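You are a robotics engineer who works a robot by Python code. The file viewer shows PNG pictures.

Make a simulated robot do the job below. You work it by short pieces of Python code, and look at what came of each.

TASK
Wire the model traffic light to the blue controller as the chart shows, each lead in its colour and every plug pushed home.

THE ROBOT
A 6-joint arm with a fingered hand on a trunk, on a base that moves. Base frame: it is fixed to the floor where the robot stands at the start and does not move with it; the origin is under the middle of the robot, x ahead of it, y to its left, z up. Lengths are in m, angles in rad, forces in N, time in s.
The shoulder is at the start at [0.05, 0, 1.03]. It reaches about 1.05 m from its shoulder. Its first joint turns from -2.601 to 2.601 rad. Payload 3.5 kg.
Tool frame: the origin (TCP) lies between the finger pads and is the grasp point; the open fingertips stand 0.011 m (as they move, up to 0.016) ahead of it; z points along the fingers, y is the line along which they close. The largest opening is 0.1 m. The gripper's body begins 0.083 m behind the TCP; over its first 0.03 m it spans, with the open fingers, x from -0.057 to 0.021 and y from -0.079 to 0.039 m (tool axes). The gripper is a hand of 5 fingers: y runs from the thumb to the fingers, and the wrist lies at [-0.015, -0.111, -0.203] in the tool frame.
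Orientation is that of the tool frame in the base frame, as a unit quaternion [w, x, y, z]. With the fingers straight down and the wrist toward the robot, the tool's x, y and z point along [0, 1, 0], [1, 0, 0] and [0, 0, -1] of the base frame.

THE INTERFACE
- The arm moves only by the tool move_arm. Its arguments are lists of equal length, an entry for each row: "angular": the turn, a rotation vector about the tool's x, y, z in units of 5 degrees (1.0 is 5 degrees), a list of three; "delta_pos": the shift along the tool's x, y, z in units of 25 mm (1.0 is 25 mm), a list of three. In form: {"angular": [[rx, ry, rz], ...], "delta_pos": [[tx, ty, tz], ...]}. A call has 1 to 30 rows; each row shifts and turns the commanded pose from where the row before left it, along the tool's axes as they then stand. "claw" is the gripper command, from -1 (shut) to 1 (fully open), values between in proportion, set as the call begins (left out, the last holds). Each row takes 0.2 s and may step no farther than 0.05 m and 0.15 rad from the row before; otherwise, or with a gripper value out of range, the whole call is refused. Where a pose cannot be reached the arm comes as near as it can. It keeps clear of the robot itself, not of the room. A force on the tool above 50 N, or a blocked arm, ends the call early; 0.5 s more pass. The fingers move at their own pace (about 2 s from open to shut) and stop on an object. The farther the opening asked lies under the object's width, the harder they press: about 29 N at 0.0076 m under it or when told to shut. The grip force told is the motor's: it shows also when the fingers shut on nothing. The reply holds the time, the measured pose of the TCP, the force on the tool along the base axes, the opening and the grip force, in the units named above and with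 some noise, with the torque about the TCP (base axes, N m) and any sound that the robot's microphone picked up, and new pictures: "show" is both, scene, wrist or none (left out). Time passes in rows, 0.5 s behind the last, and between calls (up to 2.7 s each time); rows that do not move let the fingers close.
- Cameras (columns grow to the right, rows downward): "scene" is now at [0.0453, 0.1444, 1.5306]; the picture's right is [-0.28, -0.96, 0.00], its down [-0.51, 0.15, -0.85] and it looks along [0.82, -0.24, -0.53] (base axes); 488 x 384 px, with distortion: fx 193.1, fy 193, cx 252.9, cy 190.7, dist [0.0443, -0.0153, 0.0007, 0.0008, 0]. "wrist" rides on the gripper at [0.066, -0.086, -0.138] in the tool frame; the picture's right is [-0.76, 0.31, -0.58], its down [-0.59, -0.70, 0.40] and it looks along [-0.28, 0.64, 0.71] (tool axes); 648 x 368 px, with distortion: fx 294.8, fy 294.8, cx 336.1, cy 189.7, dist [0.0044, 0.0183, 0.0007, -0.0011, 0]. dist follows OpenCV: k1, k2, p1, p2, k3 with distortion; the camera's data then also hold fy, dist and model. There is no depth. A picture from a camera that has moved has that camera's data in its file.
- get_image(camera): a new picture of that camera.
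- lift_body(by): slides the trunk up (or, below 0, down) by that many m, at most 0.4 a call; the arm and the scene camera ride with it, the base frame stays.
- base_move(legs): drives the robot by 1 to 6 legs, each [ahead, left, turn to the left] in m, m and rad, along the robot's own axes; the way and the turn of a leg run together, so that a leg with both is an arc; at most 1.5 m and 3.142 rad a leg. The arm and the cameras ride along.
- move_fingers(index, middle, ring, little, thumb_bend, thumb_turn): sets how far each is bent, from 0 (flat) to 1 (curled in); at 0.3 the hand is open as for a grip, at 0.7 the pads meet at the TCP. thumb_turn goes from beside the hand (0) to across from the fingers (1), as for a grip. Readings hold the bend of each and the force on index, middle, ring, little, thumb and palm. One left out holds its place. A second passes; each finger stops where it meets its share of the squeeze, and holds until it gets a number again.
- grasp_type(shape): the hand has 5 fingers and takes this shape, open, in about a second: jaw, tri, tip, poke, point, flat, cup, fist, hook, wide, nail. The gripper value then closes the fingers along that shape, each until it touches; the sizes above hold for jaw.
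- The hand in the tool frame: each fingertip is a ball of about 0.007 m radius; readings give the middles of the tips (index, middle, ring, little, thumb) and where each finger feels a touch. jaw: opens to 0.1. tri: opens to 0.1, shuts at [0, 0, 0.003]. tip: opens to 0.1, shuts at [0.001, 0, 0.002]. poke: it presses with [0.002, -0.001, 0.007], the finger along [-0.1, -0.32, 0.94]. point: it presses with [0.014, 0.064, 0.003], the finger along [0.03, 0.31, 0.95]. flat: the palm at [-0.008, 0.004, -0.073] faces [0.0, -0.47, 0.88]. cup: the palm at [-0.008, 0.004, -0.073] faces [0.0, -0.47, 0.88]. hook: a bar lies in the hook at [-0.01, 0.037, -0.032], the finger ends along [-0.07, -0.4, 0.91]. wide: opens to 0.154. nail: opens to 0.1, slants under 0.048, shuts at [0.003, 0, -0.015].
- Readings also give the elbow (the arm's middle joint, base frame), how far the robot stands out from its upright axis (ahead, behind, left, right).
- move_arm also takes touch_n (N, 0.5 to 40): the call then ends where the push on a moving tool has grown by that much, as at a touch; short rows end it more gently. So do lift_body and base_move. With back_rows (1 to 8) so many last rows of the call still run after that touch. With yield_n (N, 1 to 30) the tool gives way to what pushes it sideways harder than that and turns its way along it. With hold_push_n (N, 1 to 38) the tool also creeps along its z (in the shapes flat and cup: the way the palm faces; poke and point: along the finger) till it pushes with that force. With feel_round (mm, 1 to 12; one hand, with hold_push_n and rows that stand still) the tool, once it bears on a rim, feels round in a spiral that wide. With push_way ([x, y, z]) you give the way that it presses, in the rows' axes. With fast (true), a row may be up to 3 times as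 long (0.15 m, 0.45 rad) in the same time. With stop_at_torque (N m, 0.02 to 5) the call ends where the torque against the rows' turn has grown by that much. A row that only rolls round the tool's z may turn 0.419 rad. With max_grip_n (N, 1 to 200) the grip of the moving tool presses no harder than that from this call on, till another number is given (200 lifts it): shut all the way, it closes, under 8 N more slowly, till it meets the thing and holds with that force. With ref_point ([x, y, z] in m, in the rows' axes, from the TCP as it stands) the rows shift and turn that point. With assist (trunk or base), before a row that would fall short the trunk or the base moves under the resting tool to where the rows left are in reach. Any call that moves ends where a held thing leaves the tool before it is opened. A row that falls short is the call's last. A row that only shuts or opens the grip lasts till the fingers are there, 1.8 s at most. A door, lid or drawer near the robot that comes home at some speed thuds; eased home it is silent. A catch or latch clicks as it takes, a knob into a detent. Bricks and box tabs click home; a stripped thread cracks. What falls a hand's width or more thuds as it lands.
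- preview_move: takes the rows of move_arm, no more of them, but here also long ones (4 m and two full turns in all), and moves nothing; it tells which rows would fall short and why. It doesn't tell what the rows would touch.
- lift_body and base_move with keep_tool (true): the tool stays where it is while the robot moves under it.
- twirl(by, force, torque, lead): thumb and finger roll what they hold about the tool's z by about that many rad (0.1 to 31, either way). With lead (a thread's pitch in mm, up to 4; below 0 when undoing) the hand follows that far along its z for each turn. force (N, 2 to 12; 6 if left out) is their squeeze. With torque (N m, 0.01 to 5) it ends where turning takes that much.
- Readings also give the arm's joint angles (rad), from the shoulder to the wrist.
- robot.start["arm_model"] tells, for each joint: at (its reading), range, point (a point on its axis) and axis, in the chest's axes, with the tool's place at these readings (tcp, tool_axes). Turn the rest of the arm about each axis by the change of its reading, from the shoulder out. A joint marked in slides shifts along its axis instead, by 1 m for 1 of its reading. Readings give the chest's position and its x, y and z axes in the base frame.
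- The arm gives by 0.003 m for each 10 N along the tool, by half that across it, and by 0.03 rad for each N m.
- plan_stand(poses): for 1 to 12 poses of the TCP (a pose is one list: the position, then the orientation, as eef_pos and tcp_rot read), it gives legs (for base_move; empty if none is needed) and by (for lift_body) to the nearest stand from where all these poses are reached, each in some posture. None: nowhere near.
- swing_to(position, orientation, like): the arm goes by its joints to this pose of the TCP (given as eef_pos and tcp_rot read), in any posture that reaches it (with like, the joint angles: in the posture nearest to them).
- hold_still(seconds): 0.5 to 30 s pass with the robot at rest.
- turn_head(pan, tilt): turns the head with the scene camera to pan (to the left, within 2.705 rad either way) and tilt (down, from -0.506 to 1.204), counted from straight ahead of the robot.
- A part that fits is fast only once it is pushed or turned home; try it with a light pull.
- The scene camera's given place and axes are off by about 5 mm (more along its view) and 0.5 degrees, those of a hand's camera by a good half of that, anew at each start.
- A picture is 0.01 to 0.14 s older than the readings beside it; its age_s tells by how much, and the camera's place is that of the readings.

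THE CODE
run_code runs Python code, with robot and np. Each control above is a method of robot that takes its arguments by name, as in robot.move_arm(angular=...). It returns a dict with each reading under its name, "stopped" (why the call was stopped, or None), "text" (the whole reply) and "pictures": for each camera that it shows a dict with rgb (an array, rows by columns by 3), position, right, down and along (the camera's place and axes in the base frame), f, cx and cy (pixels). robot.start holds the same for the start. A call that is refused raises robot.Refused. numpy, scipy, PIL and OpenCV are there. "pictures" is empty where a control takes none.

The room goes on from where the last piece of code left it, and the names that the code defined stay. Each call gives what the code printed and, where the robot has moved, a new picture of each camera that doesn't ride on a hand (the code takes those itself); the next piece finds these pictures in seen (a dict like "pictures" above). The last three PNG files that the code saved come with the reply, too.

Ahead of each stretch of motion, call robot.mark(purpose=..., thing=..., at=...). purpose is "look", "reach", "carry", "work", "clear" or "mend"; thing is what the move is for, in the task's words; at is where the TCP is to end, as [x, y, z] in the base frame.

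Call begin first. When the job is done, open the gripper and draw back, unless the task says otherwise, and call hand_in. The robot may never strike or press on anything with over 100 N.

Request:
begin()

```text
The code runs in /workdir/runs/start0.
t: 0.0
eef_pos: [0.7059, -0.2339, 0.9035]
tcp_rot: [0.0, 0.707, 0.707, -0.001]
wrist_force: [0.2, -0.7, 0.5]
ft_torque: [-0.01, 0.0, 0.02]
gripper_width: 0.0999
gripper_force: 0.1
shape: jaw
bend: [0.3, 0.3, 0.3, 0.3, 0.3, 0.98]
finger forces: [0.1, 0.1, 0.0, 0.0, 0.0, 0.1]
fingertips: [[0.0061, 0.055, -0.0005], [-0.0109, 0.057, 0.0042], [-0.0286, 0.057, -0.0006], [-0.043, 0.0528, -0.0214], [0.0001, -0.0578, 0.0031]]
joint angles: [0.429, 1.698, 0.0, 0.124, 0.283, -1.114, -0.478]
elbow: [0.5063, -0.2083, 1.0942]
trunk travel left (down, up): [-0.525, 0.185]
robot x, y, heading: [0.0004, -0.0009, 0.004]
stands out: [0.777, 0.31, 0.31, 0.31]
chest position: [0.0009, 0.0007, 1.0301]
chest axes: [[1.0, 0.0, -0.0008], [0.0, 1.0, -0.0001], [0.0008, 0.0001, 1.0]]
head pan, tilt: [-0.281, 0.553]
at 0 s; pictures: scene
```

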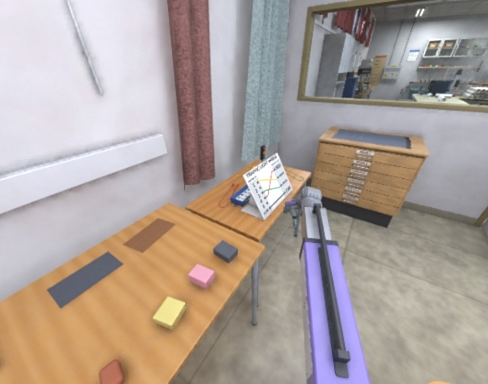

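```python
import numpy as np, cv2
from PIL import Image
print(robot.start.keys())
for k,v in robot.start.items():
    if k not in('pictures','text'): print(k,v)
p=robot.start['pictures']
for k in p: print(k,{a:b for a,b in p[k].items() if a!='rgb'})
im=p['scene']['rgb']
Image.fromarray(im).resize((1464,1152),Image.LANCZOS).save('s.png')
Image.fromarray(im[130:260,190:330]).resize((1120,1040),Image.LANCZOS).save('s2.png')
r=robot.get_image(camera='wrist')
print(r.keys())
w=r['pictures']['wrist']
print({a:b for a,b in w.items() if a!='rgb'})
Image.fromarray(w['rgb']).resize((1296,736),Image.LANCZOS).save('w.png')
```

```text
dict_keys(['stopped', 'text', 't', 'eef_pos', 'tcp_rot', 'wrist_force', 'ft_torque', 'gripper_width', 'gripper_force', 'shape', 'bend', 'finger forces', 'fingertips', 'joint angles', 'elbow', 'trunk travel left (down, up)', 'robot x, y, heading', 'stands out', 'chest position', 'chest axes', 'head pan, tilt', 'pictures', 'arm_model'])
stopped None
t 0.0
eef_pos [0.7059, -0.2339, 0.9035]
tcp_rot [0.0, 0.707, 0.707, -0.001]
wrist_force [0.2, -0.7, 0.5]
ft_torque [-0.01, 0.0, 0.02]
gripper_width 0.0999
gripper_force 0.1
shape jaw
bend [0.3, 0.3, 0.3, 0.3, 0.3, 0.98]
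finger forces [0.1, 0.1, 0.0, 0.0, 0.0, 0.1]
fingertips [[0.0061, 0.055, -0.0005], [-0.0109, 0.057, 0.0042], [-0.0286, 0.057, -0.0006], [-0.043, 0.0528, -0.0214], [0.0001, -0.0578, 0.0031]]
joint angles [0.429, 1.698, 0.0, 0.124, 0.283, -1.114, -0.478]
elbow [0.5063, -0.2083, 1.0942]
trunk travel left (down, up) [-0.525, 0.185]
robot x, y, heading [0.0004, -0.0009, 0.004]
stands out [0.777, 0.31, 0.31, 0.31]
chest position [0.0009, 0.0007, 1.0301]
chest axes [[1.0, 0.0, -0.0008], [0.0, 1.0, -0.0001], [0.0008, 0.0001, 1.0]]
head pan, tilt [-0.281, 0.553]
arm_model {'at': [0.42953, 1.69821, 0.0, 0.12322, 0.28309, -1.11387, -0.47857], 'range': [[-2.56563, 2.56563], [0.66323, 2.40855], [0.0, 0.0], [0.0, 0.33161], [-2.86234, 2.86234], [-2.00713, 2.00713], [-3.00197, 3.00197]], 'point': [[0.0493, -0.0001, -0.1296], [0.0492, -0.0001, 0.0004], [0.3738, -0.1488, 0.0463], [0.5029, -0.208, 0.0646], [0.5029, -0.208, 0.0646], [0.5931, -0.2493, 0.0774], [0.6322, -0.2493, 0.0255]], 'axis': [[0.0008, 0.0001, -1.0], [-0.4165, -0.9091, -0.0004], [0.0, 0.0, 0.0], [0.9017, -0.4131, 0.1277], [0.9017, -0.4131, 0.1277], [-0.3675, -0.8877, -0.2774], [0.6025, 0.0, -0.7982]], 'slides': [False, False, False, True, False, False, False], 'tcp': [0.7044, -0.2343, -0.1254], 'tool_axes': [[-0.0001, 1.0, 0.0], [1.0, 0.0001, 0.0008], [0.0008, 0.0, -1.0]]}
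scene {'position': array([0.0453, 0.1444, 1.5306]), 'right': array([-2.780e-01, -9.606e-01,  3.000e-04]), 'down': array([-0.5056,  0.1461, -0.8503]), 'along': array([ 0.8167, -0.2365, -0.5263]), 'f': 193.1, 'cx': 252.9, 'cy': 190.7, 'fy': 193.0, 'dist': array([ 0.0443, -0.0153,  0.0007,  0.0008,  0.    ]), 'model': 'radial', 'age_s': 0.123}
wrist {'position': array([ 0.6187, -0.1668,  1.0414]), 'right': array([ 0.3068, -0.7569,  0.577 ]), 'down': array([-0.7026, -0.5891, -0.3991]), 'along': array([ 0.6421, -0.283 , -0.7126]), 'f': 294.8, 'cx': 336.1, 'cy': 189.7, 'fy': 294.8, 'dist': array([ 0.0044,  0.0183,  0.0007, -0.0011,  0.    ]), 'model': 'radial', 'age_s': 0.134}
dict_keys(['stopped', 'text', 'taken', 'pictures'])
{'position': array([ 0.6187, -0.1668,  1.0414]), 'right': array([ 0.3068, -0.7569,  0.577 ]), 'down': array([-0.7026, -0.5891, -0.3991]), 'along': array([ 0.6421, -0.283 , -0.7126]), 'f': 294.8, 'cx': 336.1, 'cy': 189.7, 'fy': 294.8, 'dist': array([ 0.0044,  0.0183,  0.0007, -0.0011,  0.    ]), 'model': 'radial', 'age_s': 0.134}
at 0 s; pictures: s.png, s2.png, w.png
```

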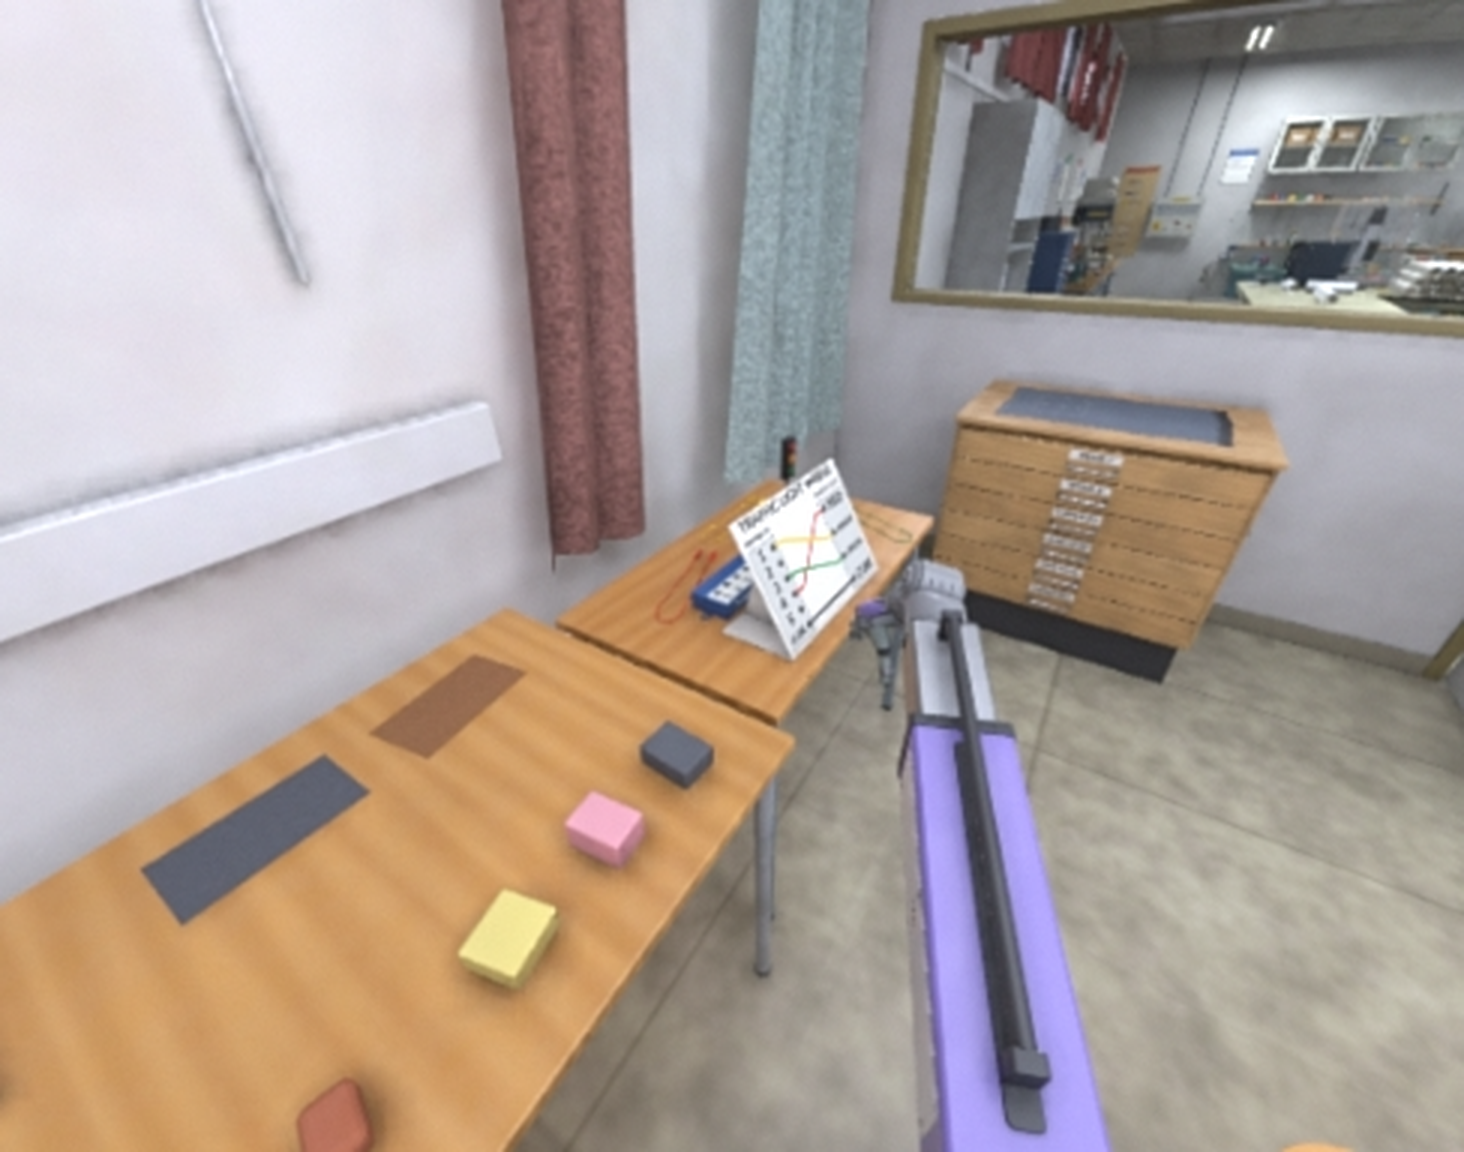

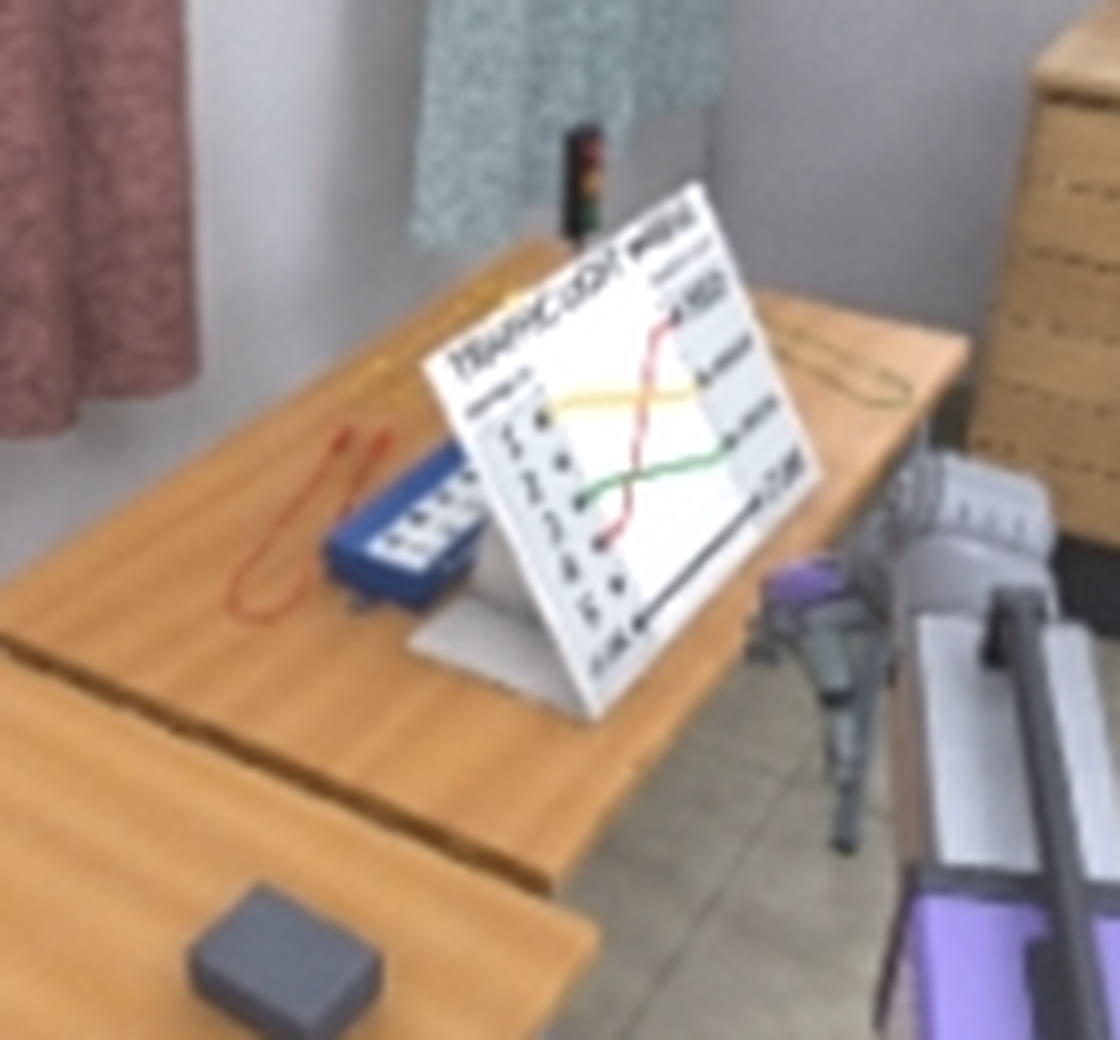

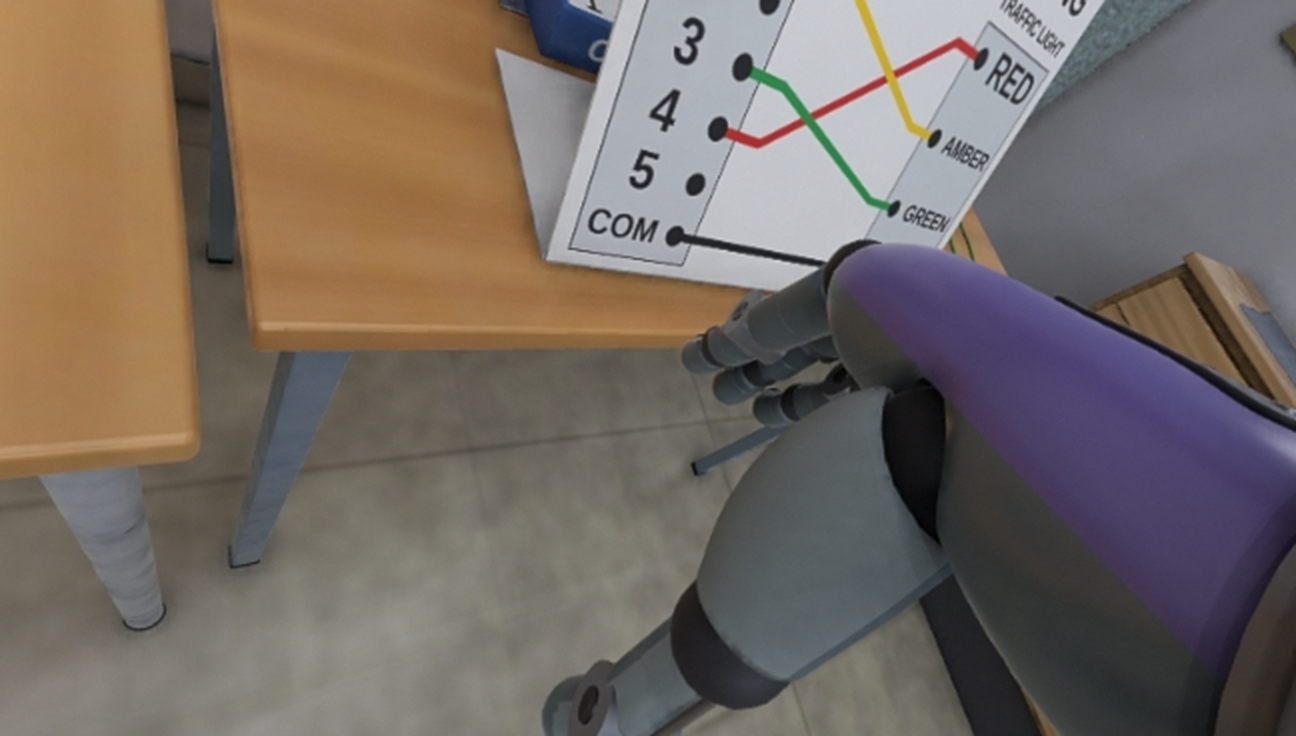

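```python
from scipy.spatial.transform import Rotation as Rot
def KD(c):
    K=np.array([[c['f'],0,c['cx']],[0,c.get('fy',c['f']),c['cy']],[0,0,1.]]);return K,np.array(c.get('dist',np.zeros(5)),float)
def Rc(c):
    M=np.array([c['right'],c['down'],c['along']],float).T
    u,s,vt=np.linalg.svd(M);return u@vt
def ray(c,uv):
    K,D=KD(c)
    n=cv2.undistortPoints(np.array([[uv]],float),K,D)[0,0]
    d=Rc(c)@np.array([n[0],n[1],1.]);return np.array(c['position'],float),d/np.linalg.norm(d)
def onz(c,uv,z):
    o,d=ray(c,uv);return o+d*(z-o[2])/d[2]
def tri(obs):
    A=np.zeros((3,3));b=np.zeros(3);rs=[]
    for c,uv in obs:
        o,d=ray(c,uv);M=np.eye(3)-np.outer(d,d);A+=M;b+=M@o;rs.append((o,M))
    p=np.linalg.solve(A,b)
    return p,[round(float(np.linalg.norm(M@(p-o))),4) for o,M in rs]
def proj(c,P):
    K,D=KD(c);P=np.atleast_2d(np.array(P,float))
    q=(P-np.array(c['position']))@Rc(c)
    uv,_=cv2.projectPoints(q,np.zeros(3),np.zeros(3),K,D);return uv[:,0].squeeze()
def up(u,v,s,x0=0,y0=0): return ((u+.5)/s-.5+x0,(v+.5)/s-.5+y0)
np.set_printoptions(precision=4,suppress=True)
S0=p['scene'];W0=w
print(tri([(S0,up(778,718,3)),(W0,up(255,325,2))]))
print(tri([(S0,up(595,720,8,190,130)),(W0,up(547,259,2))]))
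print(tri([(S0,up(408,647,8,190,130)),(W0,up(497,49,2))]))
print(tri([(S0,up(795,740,3)),(W0,up(198,435,2))]))
print(tri([(S0,up(672,315,8,190,130)),(W0,up(981,58,2))]))
```

```text
(array([ 0.7407, -0.0915,  0.776 ]), [0.0013, 0.0013])
(array([ 0.8759, -0.1662,  0.7777]), [0.0038, 0.0038])
(array([ 1.015 , -0.0541,  0.7675]), [0.0028, 0.0028])
(array([ 0.6948, -0.1065,  0.7664]), [0.0001, 0.0001])
(array([ 1.1904, -0.3387,  0.9467]), [0.0006, 0.0006])
at 0 s; pictures: none, as the robot has not moved
```

```python
zt=0.775
for n,uv in dict(nearfront=(550,888),nearback=(0,635),farfront=(968,340),farback=(540,238),chartL=(595,720),chartR=(820,480),foot=(408,647),ctrl=(415,612),ctrl2=(325,575),red1=(342,438),red2=(380,445),redloop=(260,620),yel=(380,365),yel2=(510,295),green=(905,390)).items():
    print(n,onz(S0,up(*uv,8,190,130),zt))
print(onz(W0,up(255,325,2),zt),onz(W0,up(690,330,2),zt),onz(W0,up(215,5,2),zt))
for n,uv in dict(a=(1163,682),b=(968,625),c=(1432,676),d=(1215,628),leg=(763,975)).items(): print(n,onz(S0,up(*uv,3),0))
print(robot.start['text'])
```

```text
nearfront [ 0.7336 -0.0844  0.775 ]
nearback [1.1171 0.2577 0.775 ]
farfront [ 1.3761 -0.767   0.775 ]
farback [ 1.7836 -0.4025  0.775 ]
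chartL [ 0.8843 -0.1673  0.775 ]
chartR [ 1.1521 -0.4815  0.775 ]
foot [ 1.0099 -0.0531  0.775 ]
ctrl [ 1.0541 -0.0692  0.775 ]
ctrl2 [ 1.1272 -0.0077  0.775 ]
red1 [ 1.3543 -0.0664  0.775 ]
red2 [ 1.3306 -0.0993  0.775 ]
redloop [1.0787 0.0548 0.775 ]
yel [ 1.4974 -0.1352  0.775 ]
yel2 [ 1.6299 -0.3184  0.775 ]
green [ 1.2908 -0.6446  0.775 ]
[ 0.7399 -0.0921  0.775 ] [ 0.9047 -0.2696  0.775 ] [0.8689 0.0276 0.775 ]
a [ 1.2425 -1.7952  0.    ]
b [ 1.7554 -1.2966  0.    ]
c [ 0.9991 -2.794   0.    ]
d [ 1.4541 -2.2885  0.    ]
leg [ 0.697  -0.0522  0.    ]
t: 0.0
eef_pos: [0.7059, -0.2339, 0.9035]
tcp_rot: [0.0, 0.707, 0.707, -0.001]
wrist_force: [0.2, -0.7, 0.5]
ft_torque: [-0.01, 0.0, 0.02]
gripper_width: 0.0999
gripper_force: 0.1
shape: jaw
bend: [0.3, 0.3, 0.3, 0.3, 0.3, 0.98]
finger forces: [0.1, 0.1, 0.0, 0.0, 0.0, 0.1]
fingertips: [[0.0061, 0.055, -0.0005], [-0.0109, 0.057, 0.0042], [-0.0286, 0.057, -0.0006], [-0.043, 0.0528, -0.0214], [0.0001, -0.0578, 0.0031]]
joint angles: [0.429, 1.698, 0.0, 0.124, 0.283, -1.114, -0.478]
elbow: [0.5063, -0.2083, 1.0942]
trunk travel left (down, up): [-0.525, 0.185]
robot x, y, heading: [0.0004, -0.0009, 0.004]
stands out: [0.777, 0.31, 0.31, 0.31]
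chest position: [0.0009, 0.0007, 1.0301]
chest axes: [[1.0, 0.0, -0.0008], [0.0, 1.0, -0.0001], [0.0008, 0.0001, 1.0]]
head pan, tilt: [-0.281, 0.553]
at 0 s; pictures: none, as the robot has not moved
```

```python
A=np.array([0.878,-0.167,0.777]);B=np.array([1.1521,-0.4815,0.775]);C=np.array([1.1904,-0.3387,0.9467])
n=np.cross(B-A,C-A);n/=np.linalg.norm(n);print(n)
def onpl(c,uv,P,n):
    o,d=ray(c,uv);return o+d*((np.array(P)-o)@n)/(d@n)
print(onpl(S0,up(425,362,8,190,130),A,n),onpl(S0,up(697,182,8,190,130),A,n))
robot.mark(purpose='look',thing='the floor on the way to the table',at=[0.706,-0.234,0.9035])
r=robot.turn_head(pan=-1.0,tilt=0.8)
S1=r['pictures']['scene']
Image.fromarray(S1['rgb']).resize((1464,1152),Image.LANCZOS).save('s.png')
print({a:b for a,b in S1.items() if a!='rgb'})
```

```text
[-0.611  -0.5363  0.5823]
[ 1.0286 -0.0783  1.0167] [ 1.317  -0.408   1.0157]
{'position': array([0.0009, 0.1002, 1.5088]), 'right': array([-0.8423, -0.539 ,  0.0007]), 'down': array([-0.3875,  0.6047, -0.6959]), 'along': array([ 0.3747, -0.5864, -0.7182]), 'f': 193.1, 'cx': 252.9, 'cy': 190.7, 'fy': 193.0, 'dist': array([ 0.0443, -0.0153,  0.0007,  0.0008,  0.    ]), 'model': 'radial', 'age_s': 0.108}
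at 1 s; pictures: scene, s.png
```

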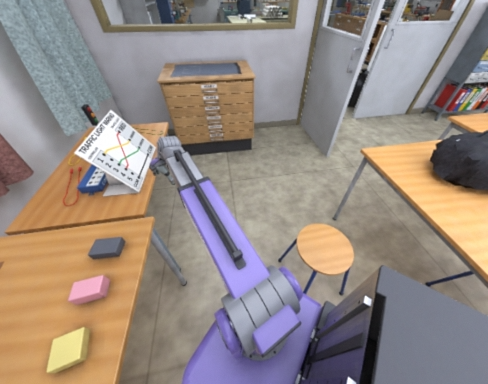

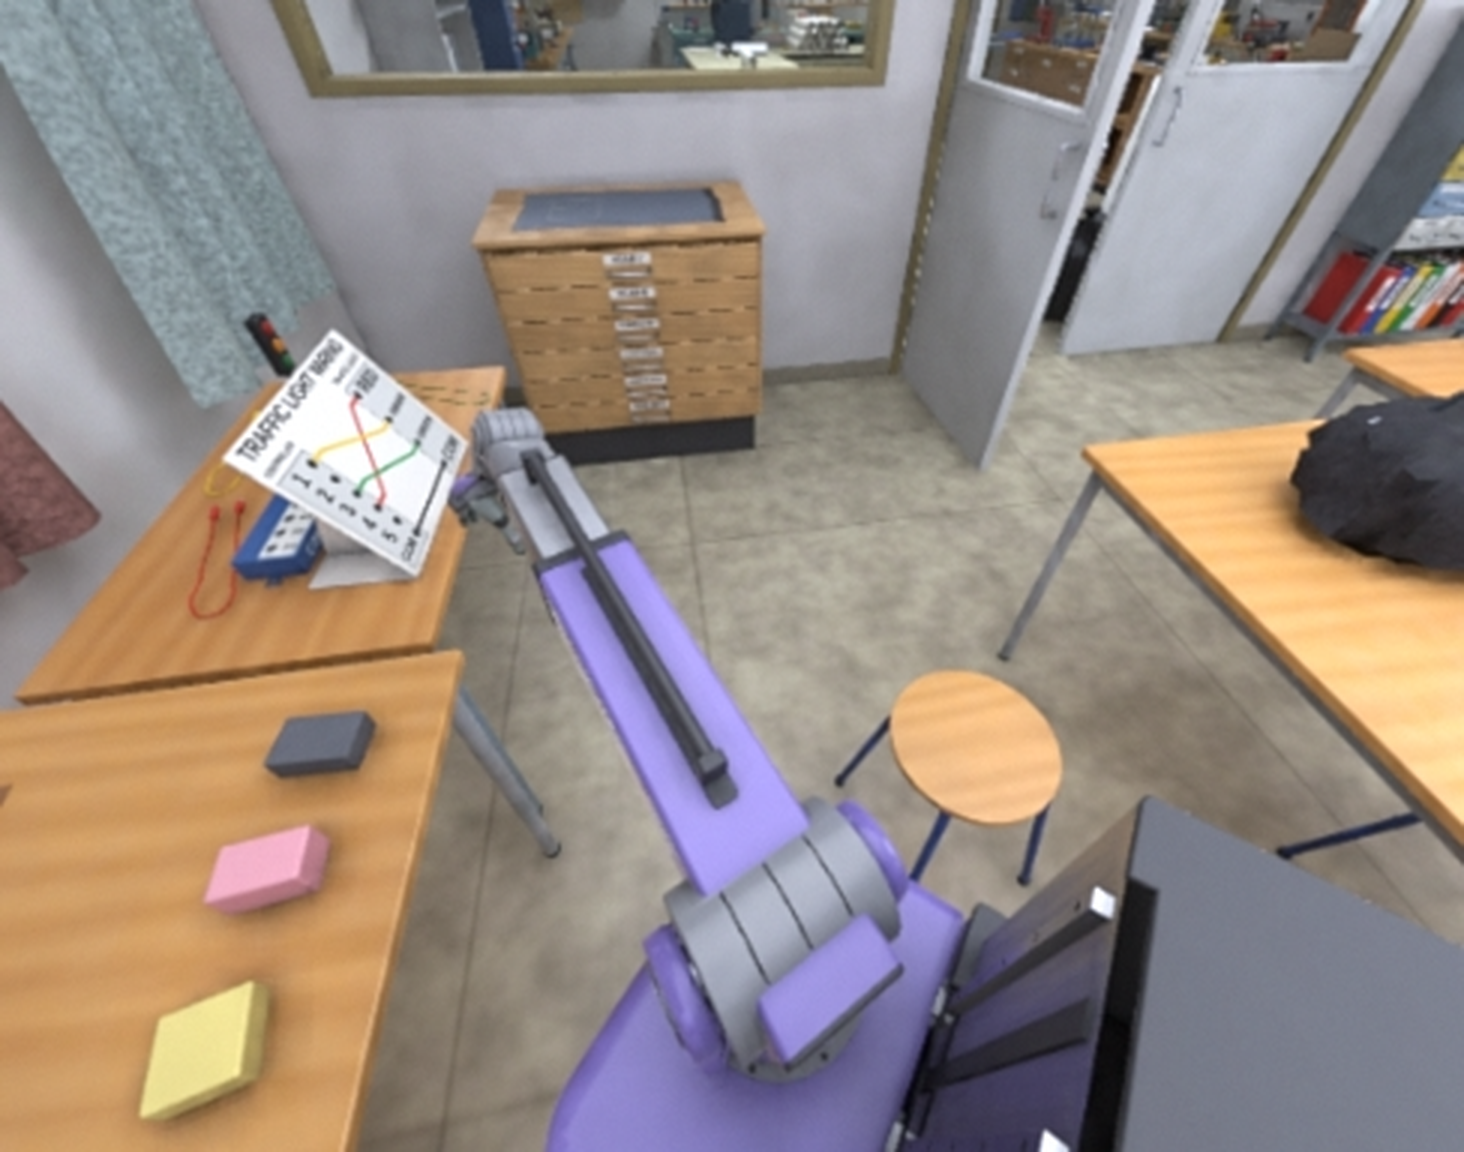

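```python
O=np.array([0.74,-0.09]);eu=np.array([0.686,-0.728]);ev=np.array([0.728,0.686])
def uv_(P): return np.round([(P[:2]-O)@eu,(P[:2]-O)@ev,P[2]],3)
for n,uv in dict(l1=(840,783),l2=(1025,882),l3=(912,890),tl=(552,853),t2=(1003,657),t3=(1283,852),door=(983,470),cab=(755,447),cab2=(560,465)).items():
    P=onz(S1,up(*uv,3),0);print(n,P,uv_(P))
for z in(.45,.55): print(uv_(onz(S1,up(975,745,3),z)),uv_(onz(S1,up(895,715,3),z)))
for n,uv in dict(nf=(436,643),nb=(18,697),ff=(503,368),nf2=(460,652),e2=(350,1140),t2=(1085,450),chl=(415,576),chr=(470,440),ctrl=(305,575),ctrl2=(245,582),r1=(214,513),r2=(240,508)).items():
    P=onz(S1,up(*uv,3),zt);print(n,P,uv_(P))
print(uv_(np.array([1.0286,-0.0783,1.0167])),uv_(np.array([1.317,-0.408,1.0157])))
print(uv_(np.array([0,0,0.])))
```

```text
l1 [ 0.1868 -0.5898  0.    ] [-0.016 -0.746  0.   ]
l2 [-0.2868 -0.6139  0.    ] [-0.323 -1.107  0.   ]
l3 [-0.071  -0.4519  0.    ] [-0.293 -0.839  0.   ]
tl [ 0.7023 -0.0542  0.    ] [-0.052 -0.003  0.   ]
t2 [-0.0571 -1.2355  0.    ] [ 0.287 -1.366  0.   ]
t3 [-0.786  -1.0234  0.    ] [-0.367 -1.751  0.   ]
door [ 0.3081 -2.181   0.    ] [ 1.226 -1.749  0.   ]
cab [ 1.2406 -1.7988  0.    ] [ 1.587 -0.808  0.   ]
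cab2 [ 1.8846 -1.2159  0.    ] [1.605 0.061 0.   ]
[-0.177 -0.926  0.45 ] [-0.086 -0.796  0.45 ]
[-0.221 -0.877  0.55 ] [-0.139 -0.759  0.55 ]
nf [ 0.7278 -0.0981  0.775 ] [-0.002 -0.014  0.775]
nb [1.1427 0.2781 0.775 ] [0.008 0.546 0.775]
ff [ 1.3613 -0.7688  0.775 ] [ 0.92  -0.013  0.775]
nf2 [ 0.682  -0.1066  0.775 ] [-0.028 -0.054  0.775]
e2 [0.3127 0.29   0.775 ] [-0.57  -0.05   0.775]
t2 [-0.0121 -1.1981  0.775 ] [ 0.291 -1.308  0.775]
chl [ 0.8833 -0.1709  0.775 ] [0.157 0.049 0.775]
chr [ 1.1536 -0.4988  0.775 ] [0.581 0.021 0.775]
ctrl [ 1.0419 -0.0724  0.775 ] [0.194 0.232 0.775]
ctrl2 [ 1.1092 -0.0099  0.775 ] [0.195 0.324 0.775]
r1 [ 1.3472 -0.0723  0.775 ] [0.404 0.454 0.775]
r2 [ 1.3224 -0.1061  0.775 ] [0.411 0.413 0.775]
[0.189 0.218 1.017] [0.627 0.202 1.016]
[-0.573 -0.477  0.   ]
at 1 s; pictures: none, as the robot has not moved
```

```python
for v in(.25,.3,.35,.4,.45,.5):
    P=onpl(S0,up(588,125,8,190,130),[*(O+ev*v),0],np.array([*ev,0]));print(uv_(P))
print(tri([(S0,up(588,125,8,190,130)),(S1,up(256,316,3))]))
Image.fromarray(S1['rgb'][95:215,50:180]).resize((1300,1200),Image.BICUBIC).save('s2.png')
im=np.array(Image.fromarray(S1['rgb']).resize((1464,1152),Image.LANCZOS))
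for z,col in((0.0,(255,0,0)),(0.3,(0,255,0))):
  for a in np.linspace(0,6.28,80):
    q=proj(S1,[.31*np.cos(a),.31*np.sin(a),z])*3+1
    cv2.circle(im,(int(q[0]),int(q[1])),2,col,-1)
  for s in np.linspace(-.31,.31,20):
    for P in([.31,s,z],[s,-.31,z]):
        q=proj(S1,P)*3+1
        cv2.circle(im,(int(q[0]),int(q[1])),2,col,-1)
Image.fromarray(im).save('s.png')
```

```text
[0.497 0.25  1.099]
[0.593 0.3   1.063]
[0.69  0.35  1.027]
[0.786 0.4   0.991]
[0.882 0.45  0.954]
[0.978 0.5   0.918]
(array([ 1.6069, -0.3999,  0.9769]), [0.0008, 0.0008])
at 1 s; pictures: s2.png, s.png
```

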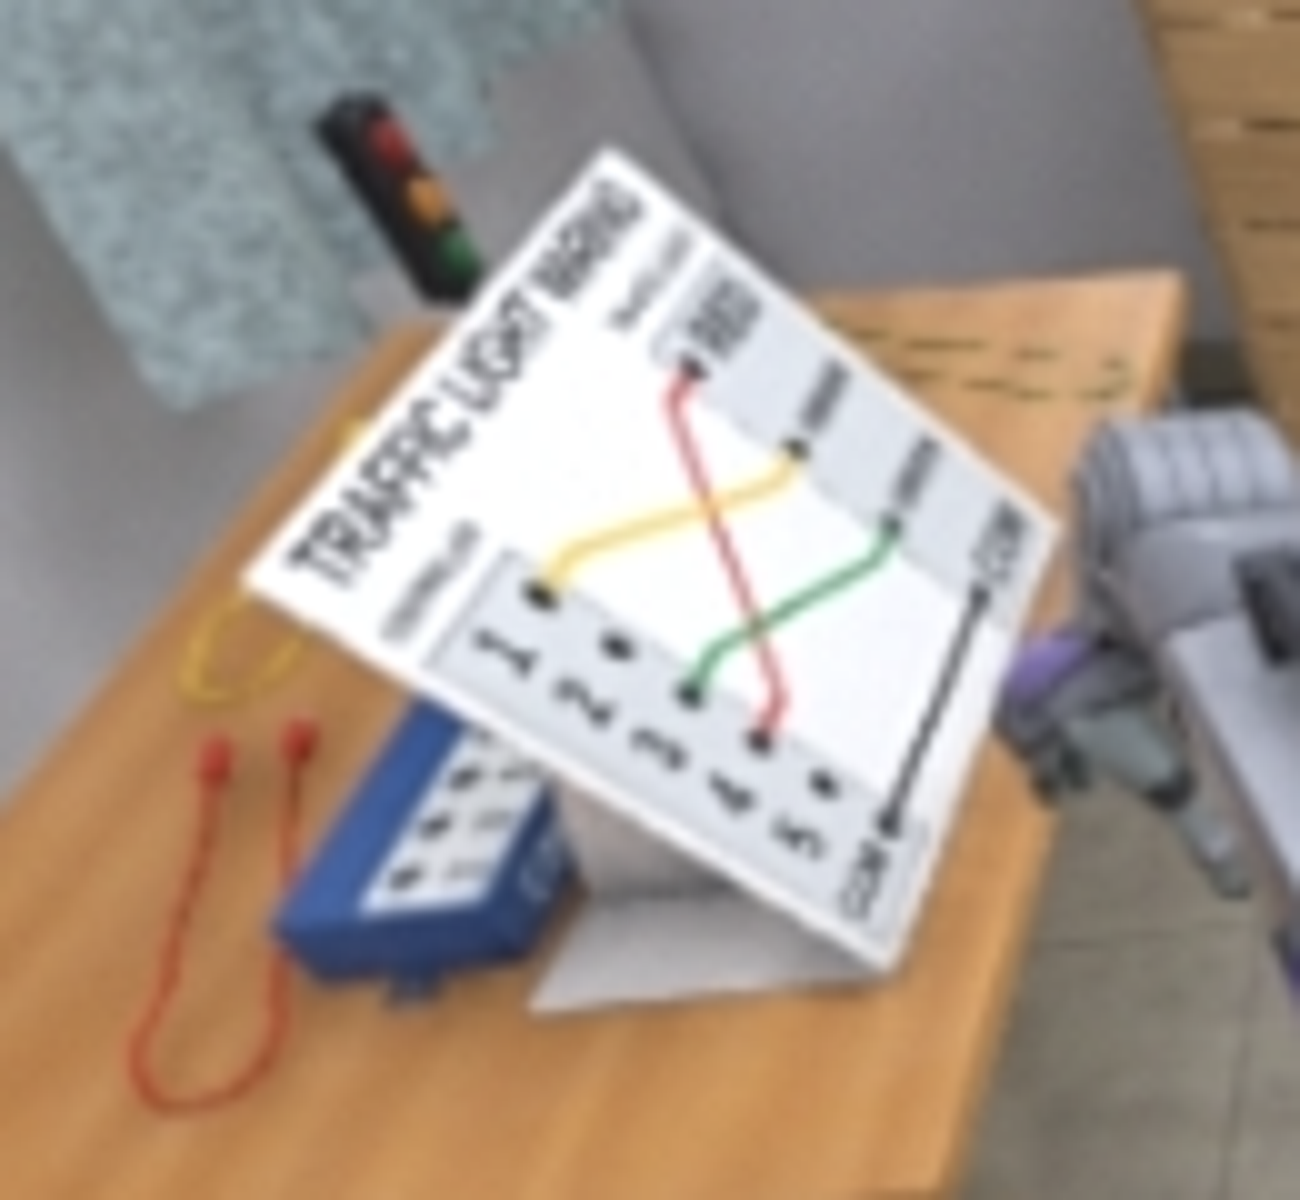

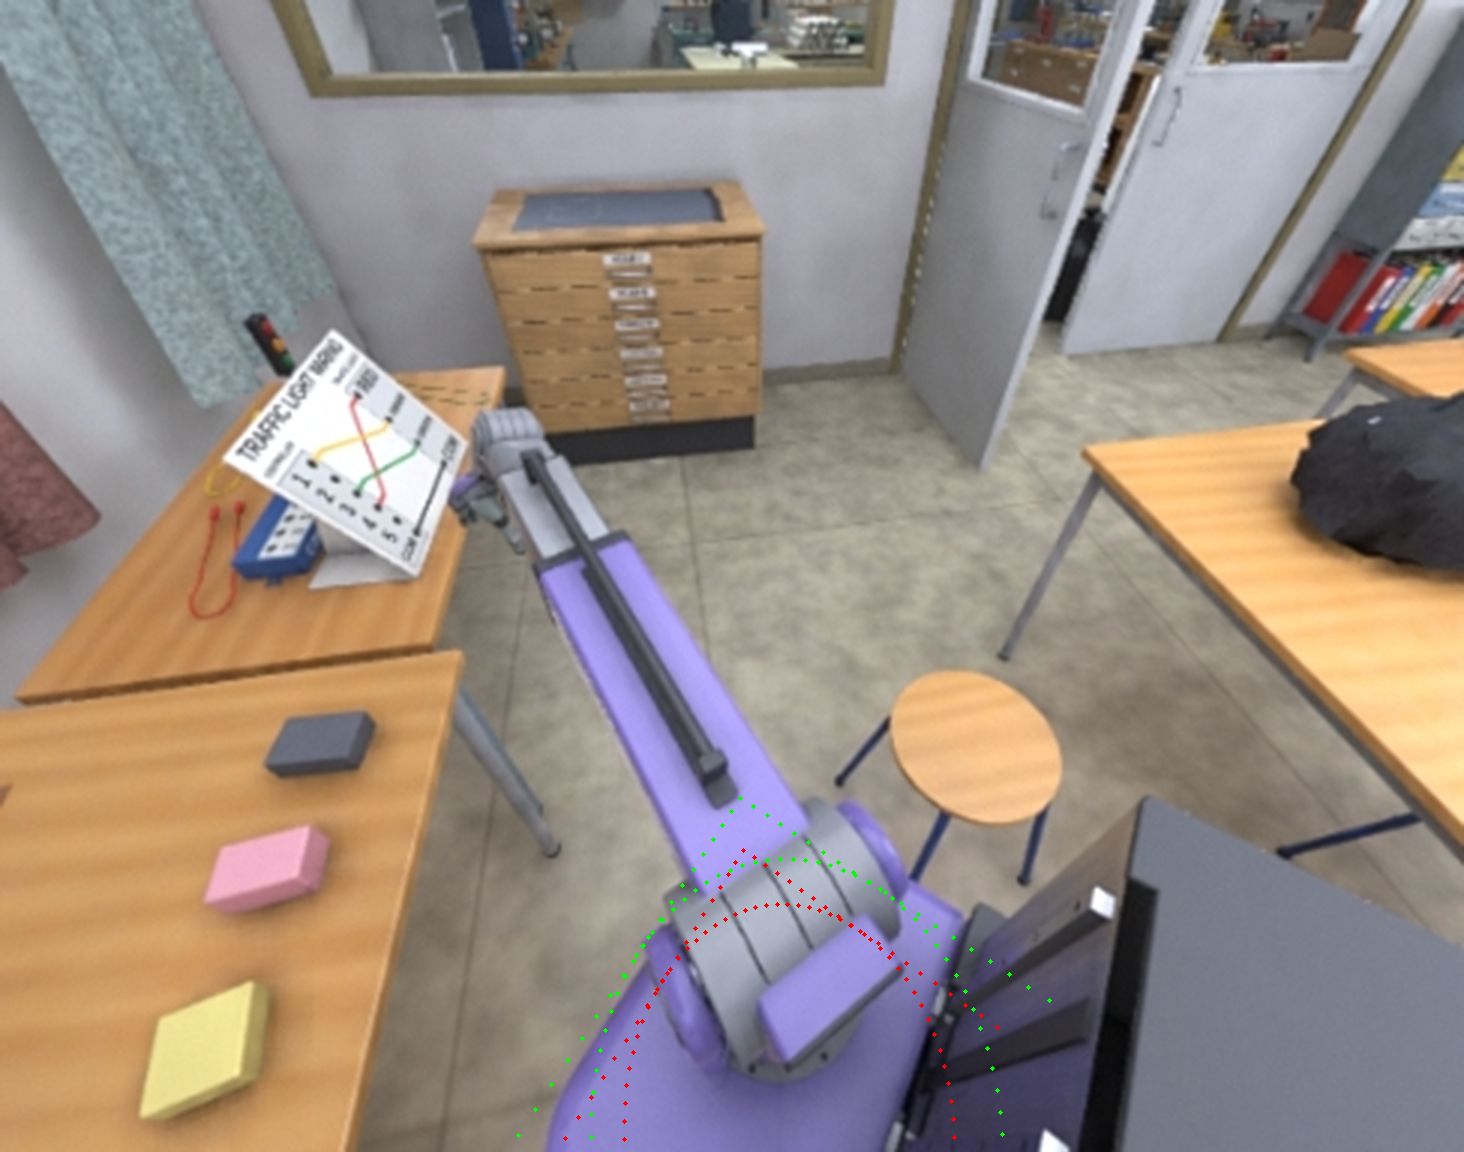

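```python
def show(r,keys=('stopped','t','eef_pos','tcp_rot','wrist_force','gripper_width','gripper_force','joint angles','robot x, y, heading','trunk travel left (down, up)')):
    for k in keys: print(k,r.get(k),end=' | ')
    print()
def twist(pose,tgt,th):
    x,y,h=pose;d=np.array(tgt)-[x,y];dth=th-h
    a=h+dth/2;c,s=np.cos(a),np.sin(a)
    k=1 if abs(dth)<1e-6 else (dth/2)/np.sin(dth/2)
    return [float(k*(c*d[0]+s*d[1])),float(k*(-s*d[0]+c*d[1])),float(dth)]
def xy(u,v): return O+eu*u+ev*v
robot.mark(purpose='reach',thing='the table with the controller and the traffic light',at=[*xy(.74,.34),1.085])
r=robot.lift_body(by=0.18);show(r)
leg=twist(r['robot x, y, heading'],xy(-0.45,-0.385),-0.815);print(leg)
r=robot.base_move(legs=[leg]);show(r)
print(uv_(np.array(r['robot x, y, heading'])))
S2=r['pictures']['scene']
Image.fromarray(S2['rgb']).resize((1464,1152),Image.LANCZOS).save('s.png')
```

```text
stopped None | t 4.2 | eef_pos [0.7062, -0.2339, 1.0828] | tcp_rot [0.0, 0.707, 0.707, -0.001] | wrist_force [-0.4, -0.5, 0.8] | gripper_width 0.0999 | gripper_force 0.1 | joint angles [0.429, 1.698, 0.0, 0.124, 0.283, -1.115, -0.478] | robot x, y, heading [0.0004, -0.0009, 0.004] | trunk travel left (down, up) [-0.705, 0.005] | 
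[0.15274132242439528, 0.03690600071272111, -0.819]
stopped None | t 6.8 | eef_pos [0.4642, -0.7021, 1.0825] | tcp_rot [-0.001, 0.93, 0.368, 0.0] | wrist_force [0.2, -0.9, 0.1] | gripper_width 0.0999 | gripper_force 0.1 | joint angles [0.429, 1.7, 0.0, 0.124, 0.283, -1.115, -0.478] | robot x, y, heading [0.1531, -0.0307, -0.821] | trunk travel left (down, up) [-0.704, 0.006] | 
[-0.446 -0.387 -0.821]
at 7 s; pictures: scene, s.png
```

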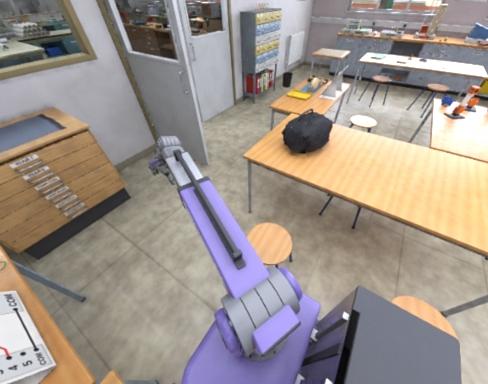

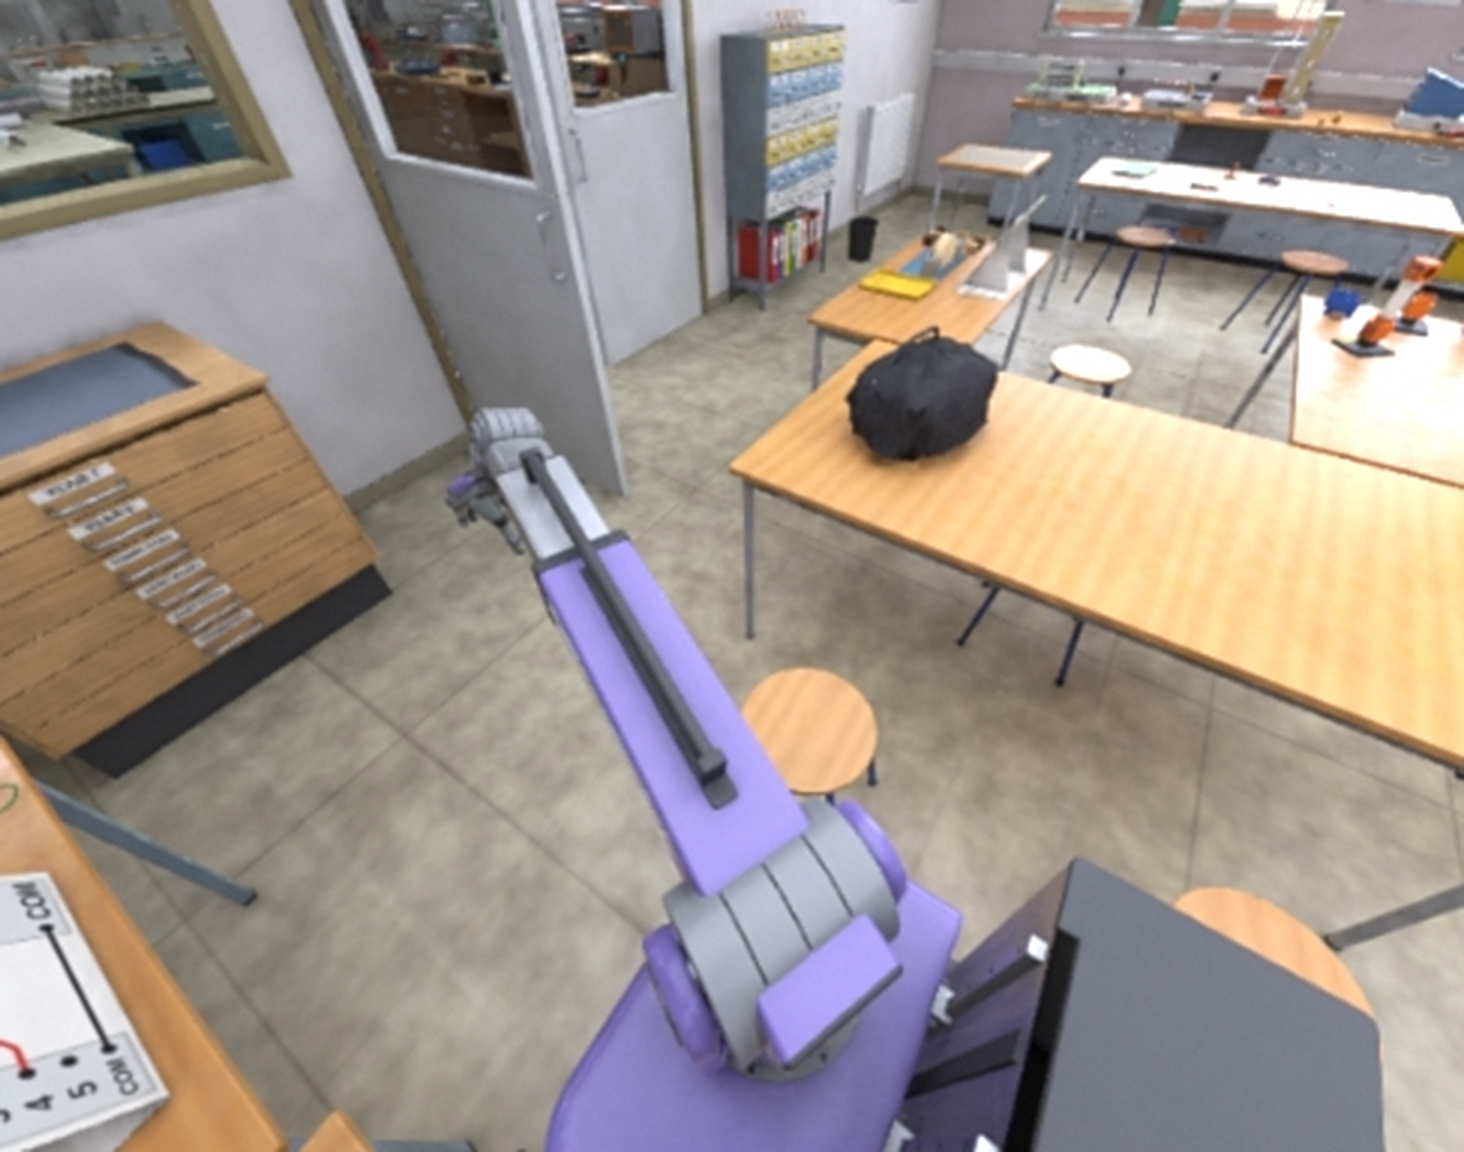

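```python
def save(c,name,s=3,box=None):
    im=c['rgb']
    if box: im=im[box[1]:box[3],box[0]:box[2]]
    Image.fromarray(im).resize((int(im.shape[1]*s),int(im.shape[0]*s)),Image.BICUBIC).save(name)
print(uv_(onz(S2,up(250,900,3),0)),uv_(onz(S2,up(470,1148,3),0)),uv_(onz(S2,up(810,730,3),.47)))
robot.mark(purpose='look',thing='the table with the controller and the traffic light',at=[0.464,-0.702,1.083])
r=robot.turn_head(pan=0.4,tilt=0.85)
S3=r['pictures']['scene'];save(S3,'s.png')
```

```text
[0.908 0.028 0.   ] [0.053 0.027 0.   ] [-0.184 -0.917  0.47 ]
at 9 s; pictures: scene, s.png
```

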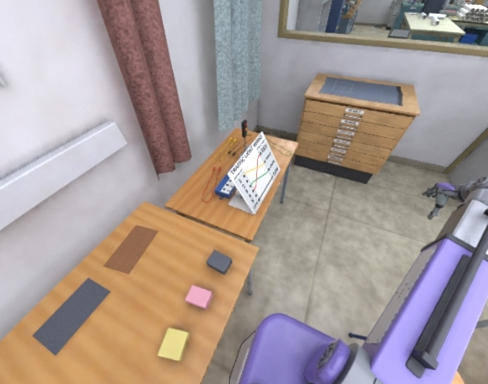

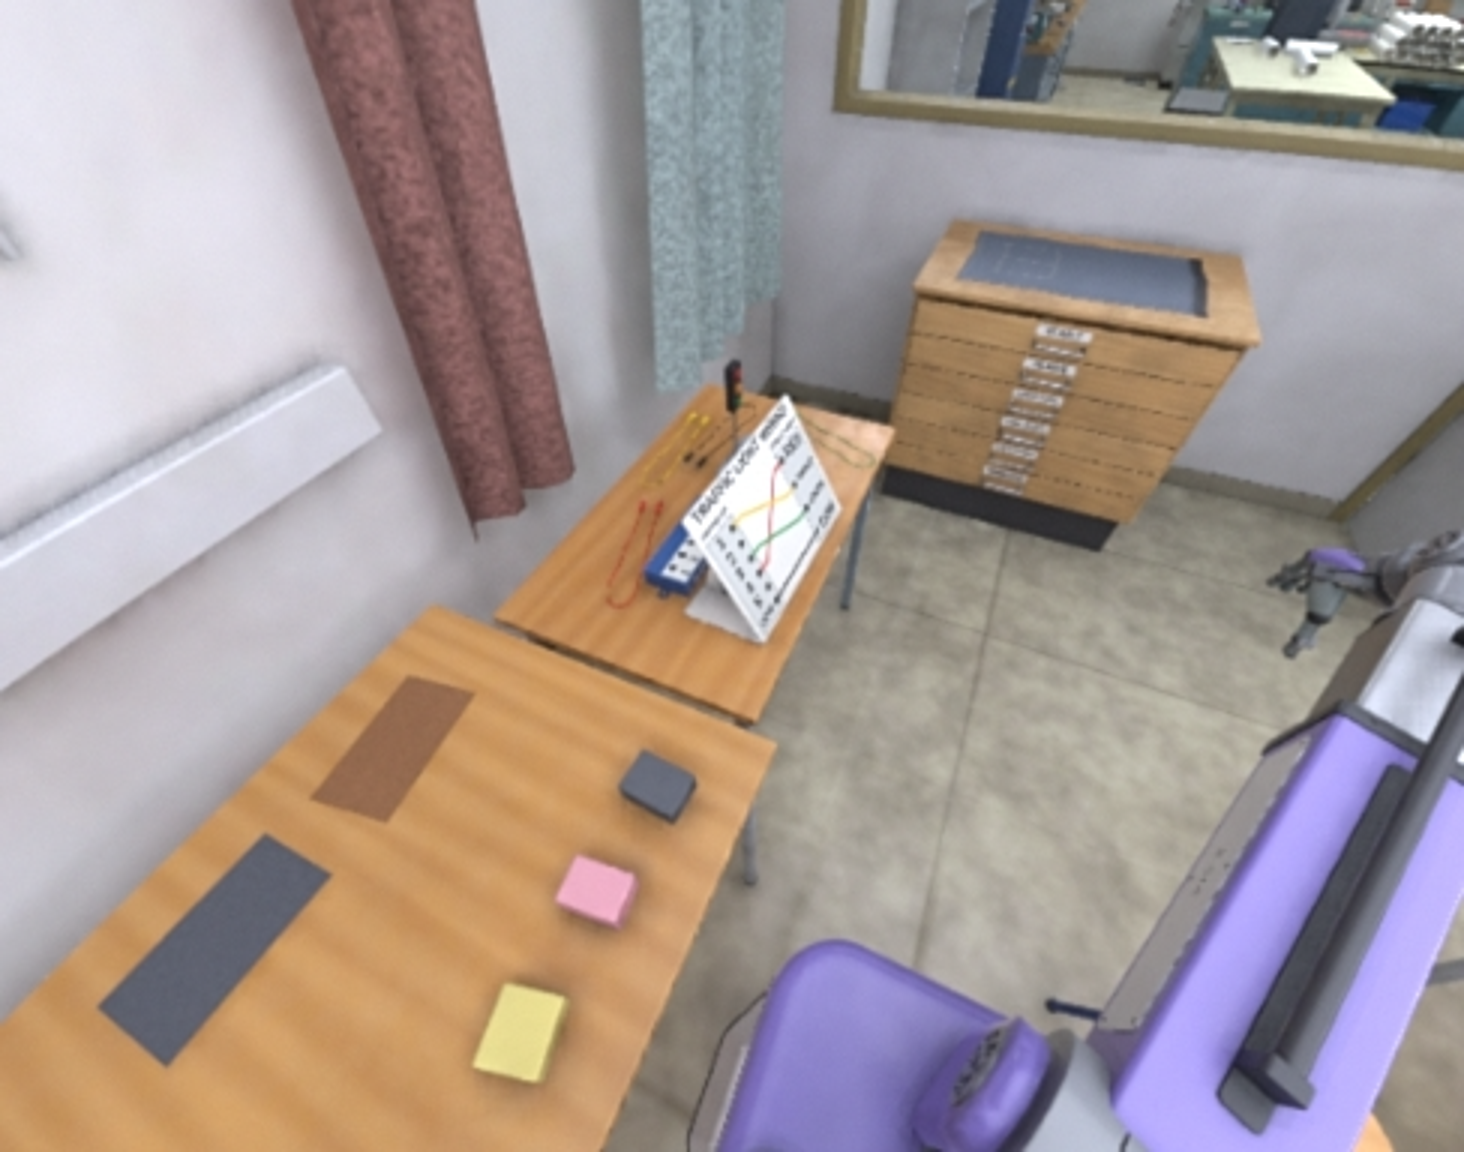

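```python
ims=[S3['rgb'].astype(float)]+[robot.get_image(camera='scene')['pictures']['scene']['rgb'].astype(float) for _ in range(5)]
S3['rgb']=np.mean(ims,0).round().astype(np.uint8)
save(S3,'s2.png',10,(185,110,305,220))
P,e=tri([(S0,up(588,125,8,190,130)),(S1,up(256,316,3)),(S3,up(733,361,3))]);print(uv_(P),e)
for n,uv in dict(nf=(752,718),nb=(495,617),ff=(893,428),r1=(643,508),r2=(658,507),y1=(692,416),y2=(705,420),b1=(688,457),b2=(701,462),g=(870,462)).items():
    print(n,uv_(onz(S3,up(*uv,3),zt)))
```

```text
[0.654 0.33  1.038] [0.0034, 0.0044, 0.0028]
nf [0.009 0.012 0.775]
nb [0.014 0.558 0.775]
ff [0.931 0.001 0.775]
r1 [0.399 0.455 0.775]
r2 [0.415 0.425 0.775]
y1 [0.774 0.521 0.775]
y2 [0.771 0.48  0.775]
b1 [0.609 0.447 0.775]
b2 [0.604 0.408 0.775]
g [0.768 0.017 0.775]
at 9 s; pictures: s2.png
```

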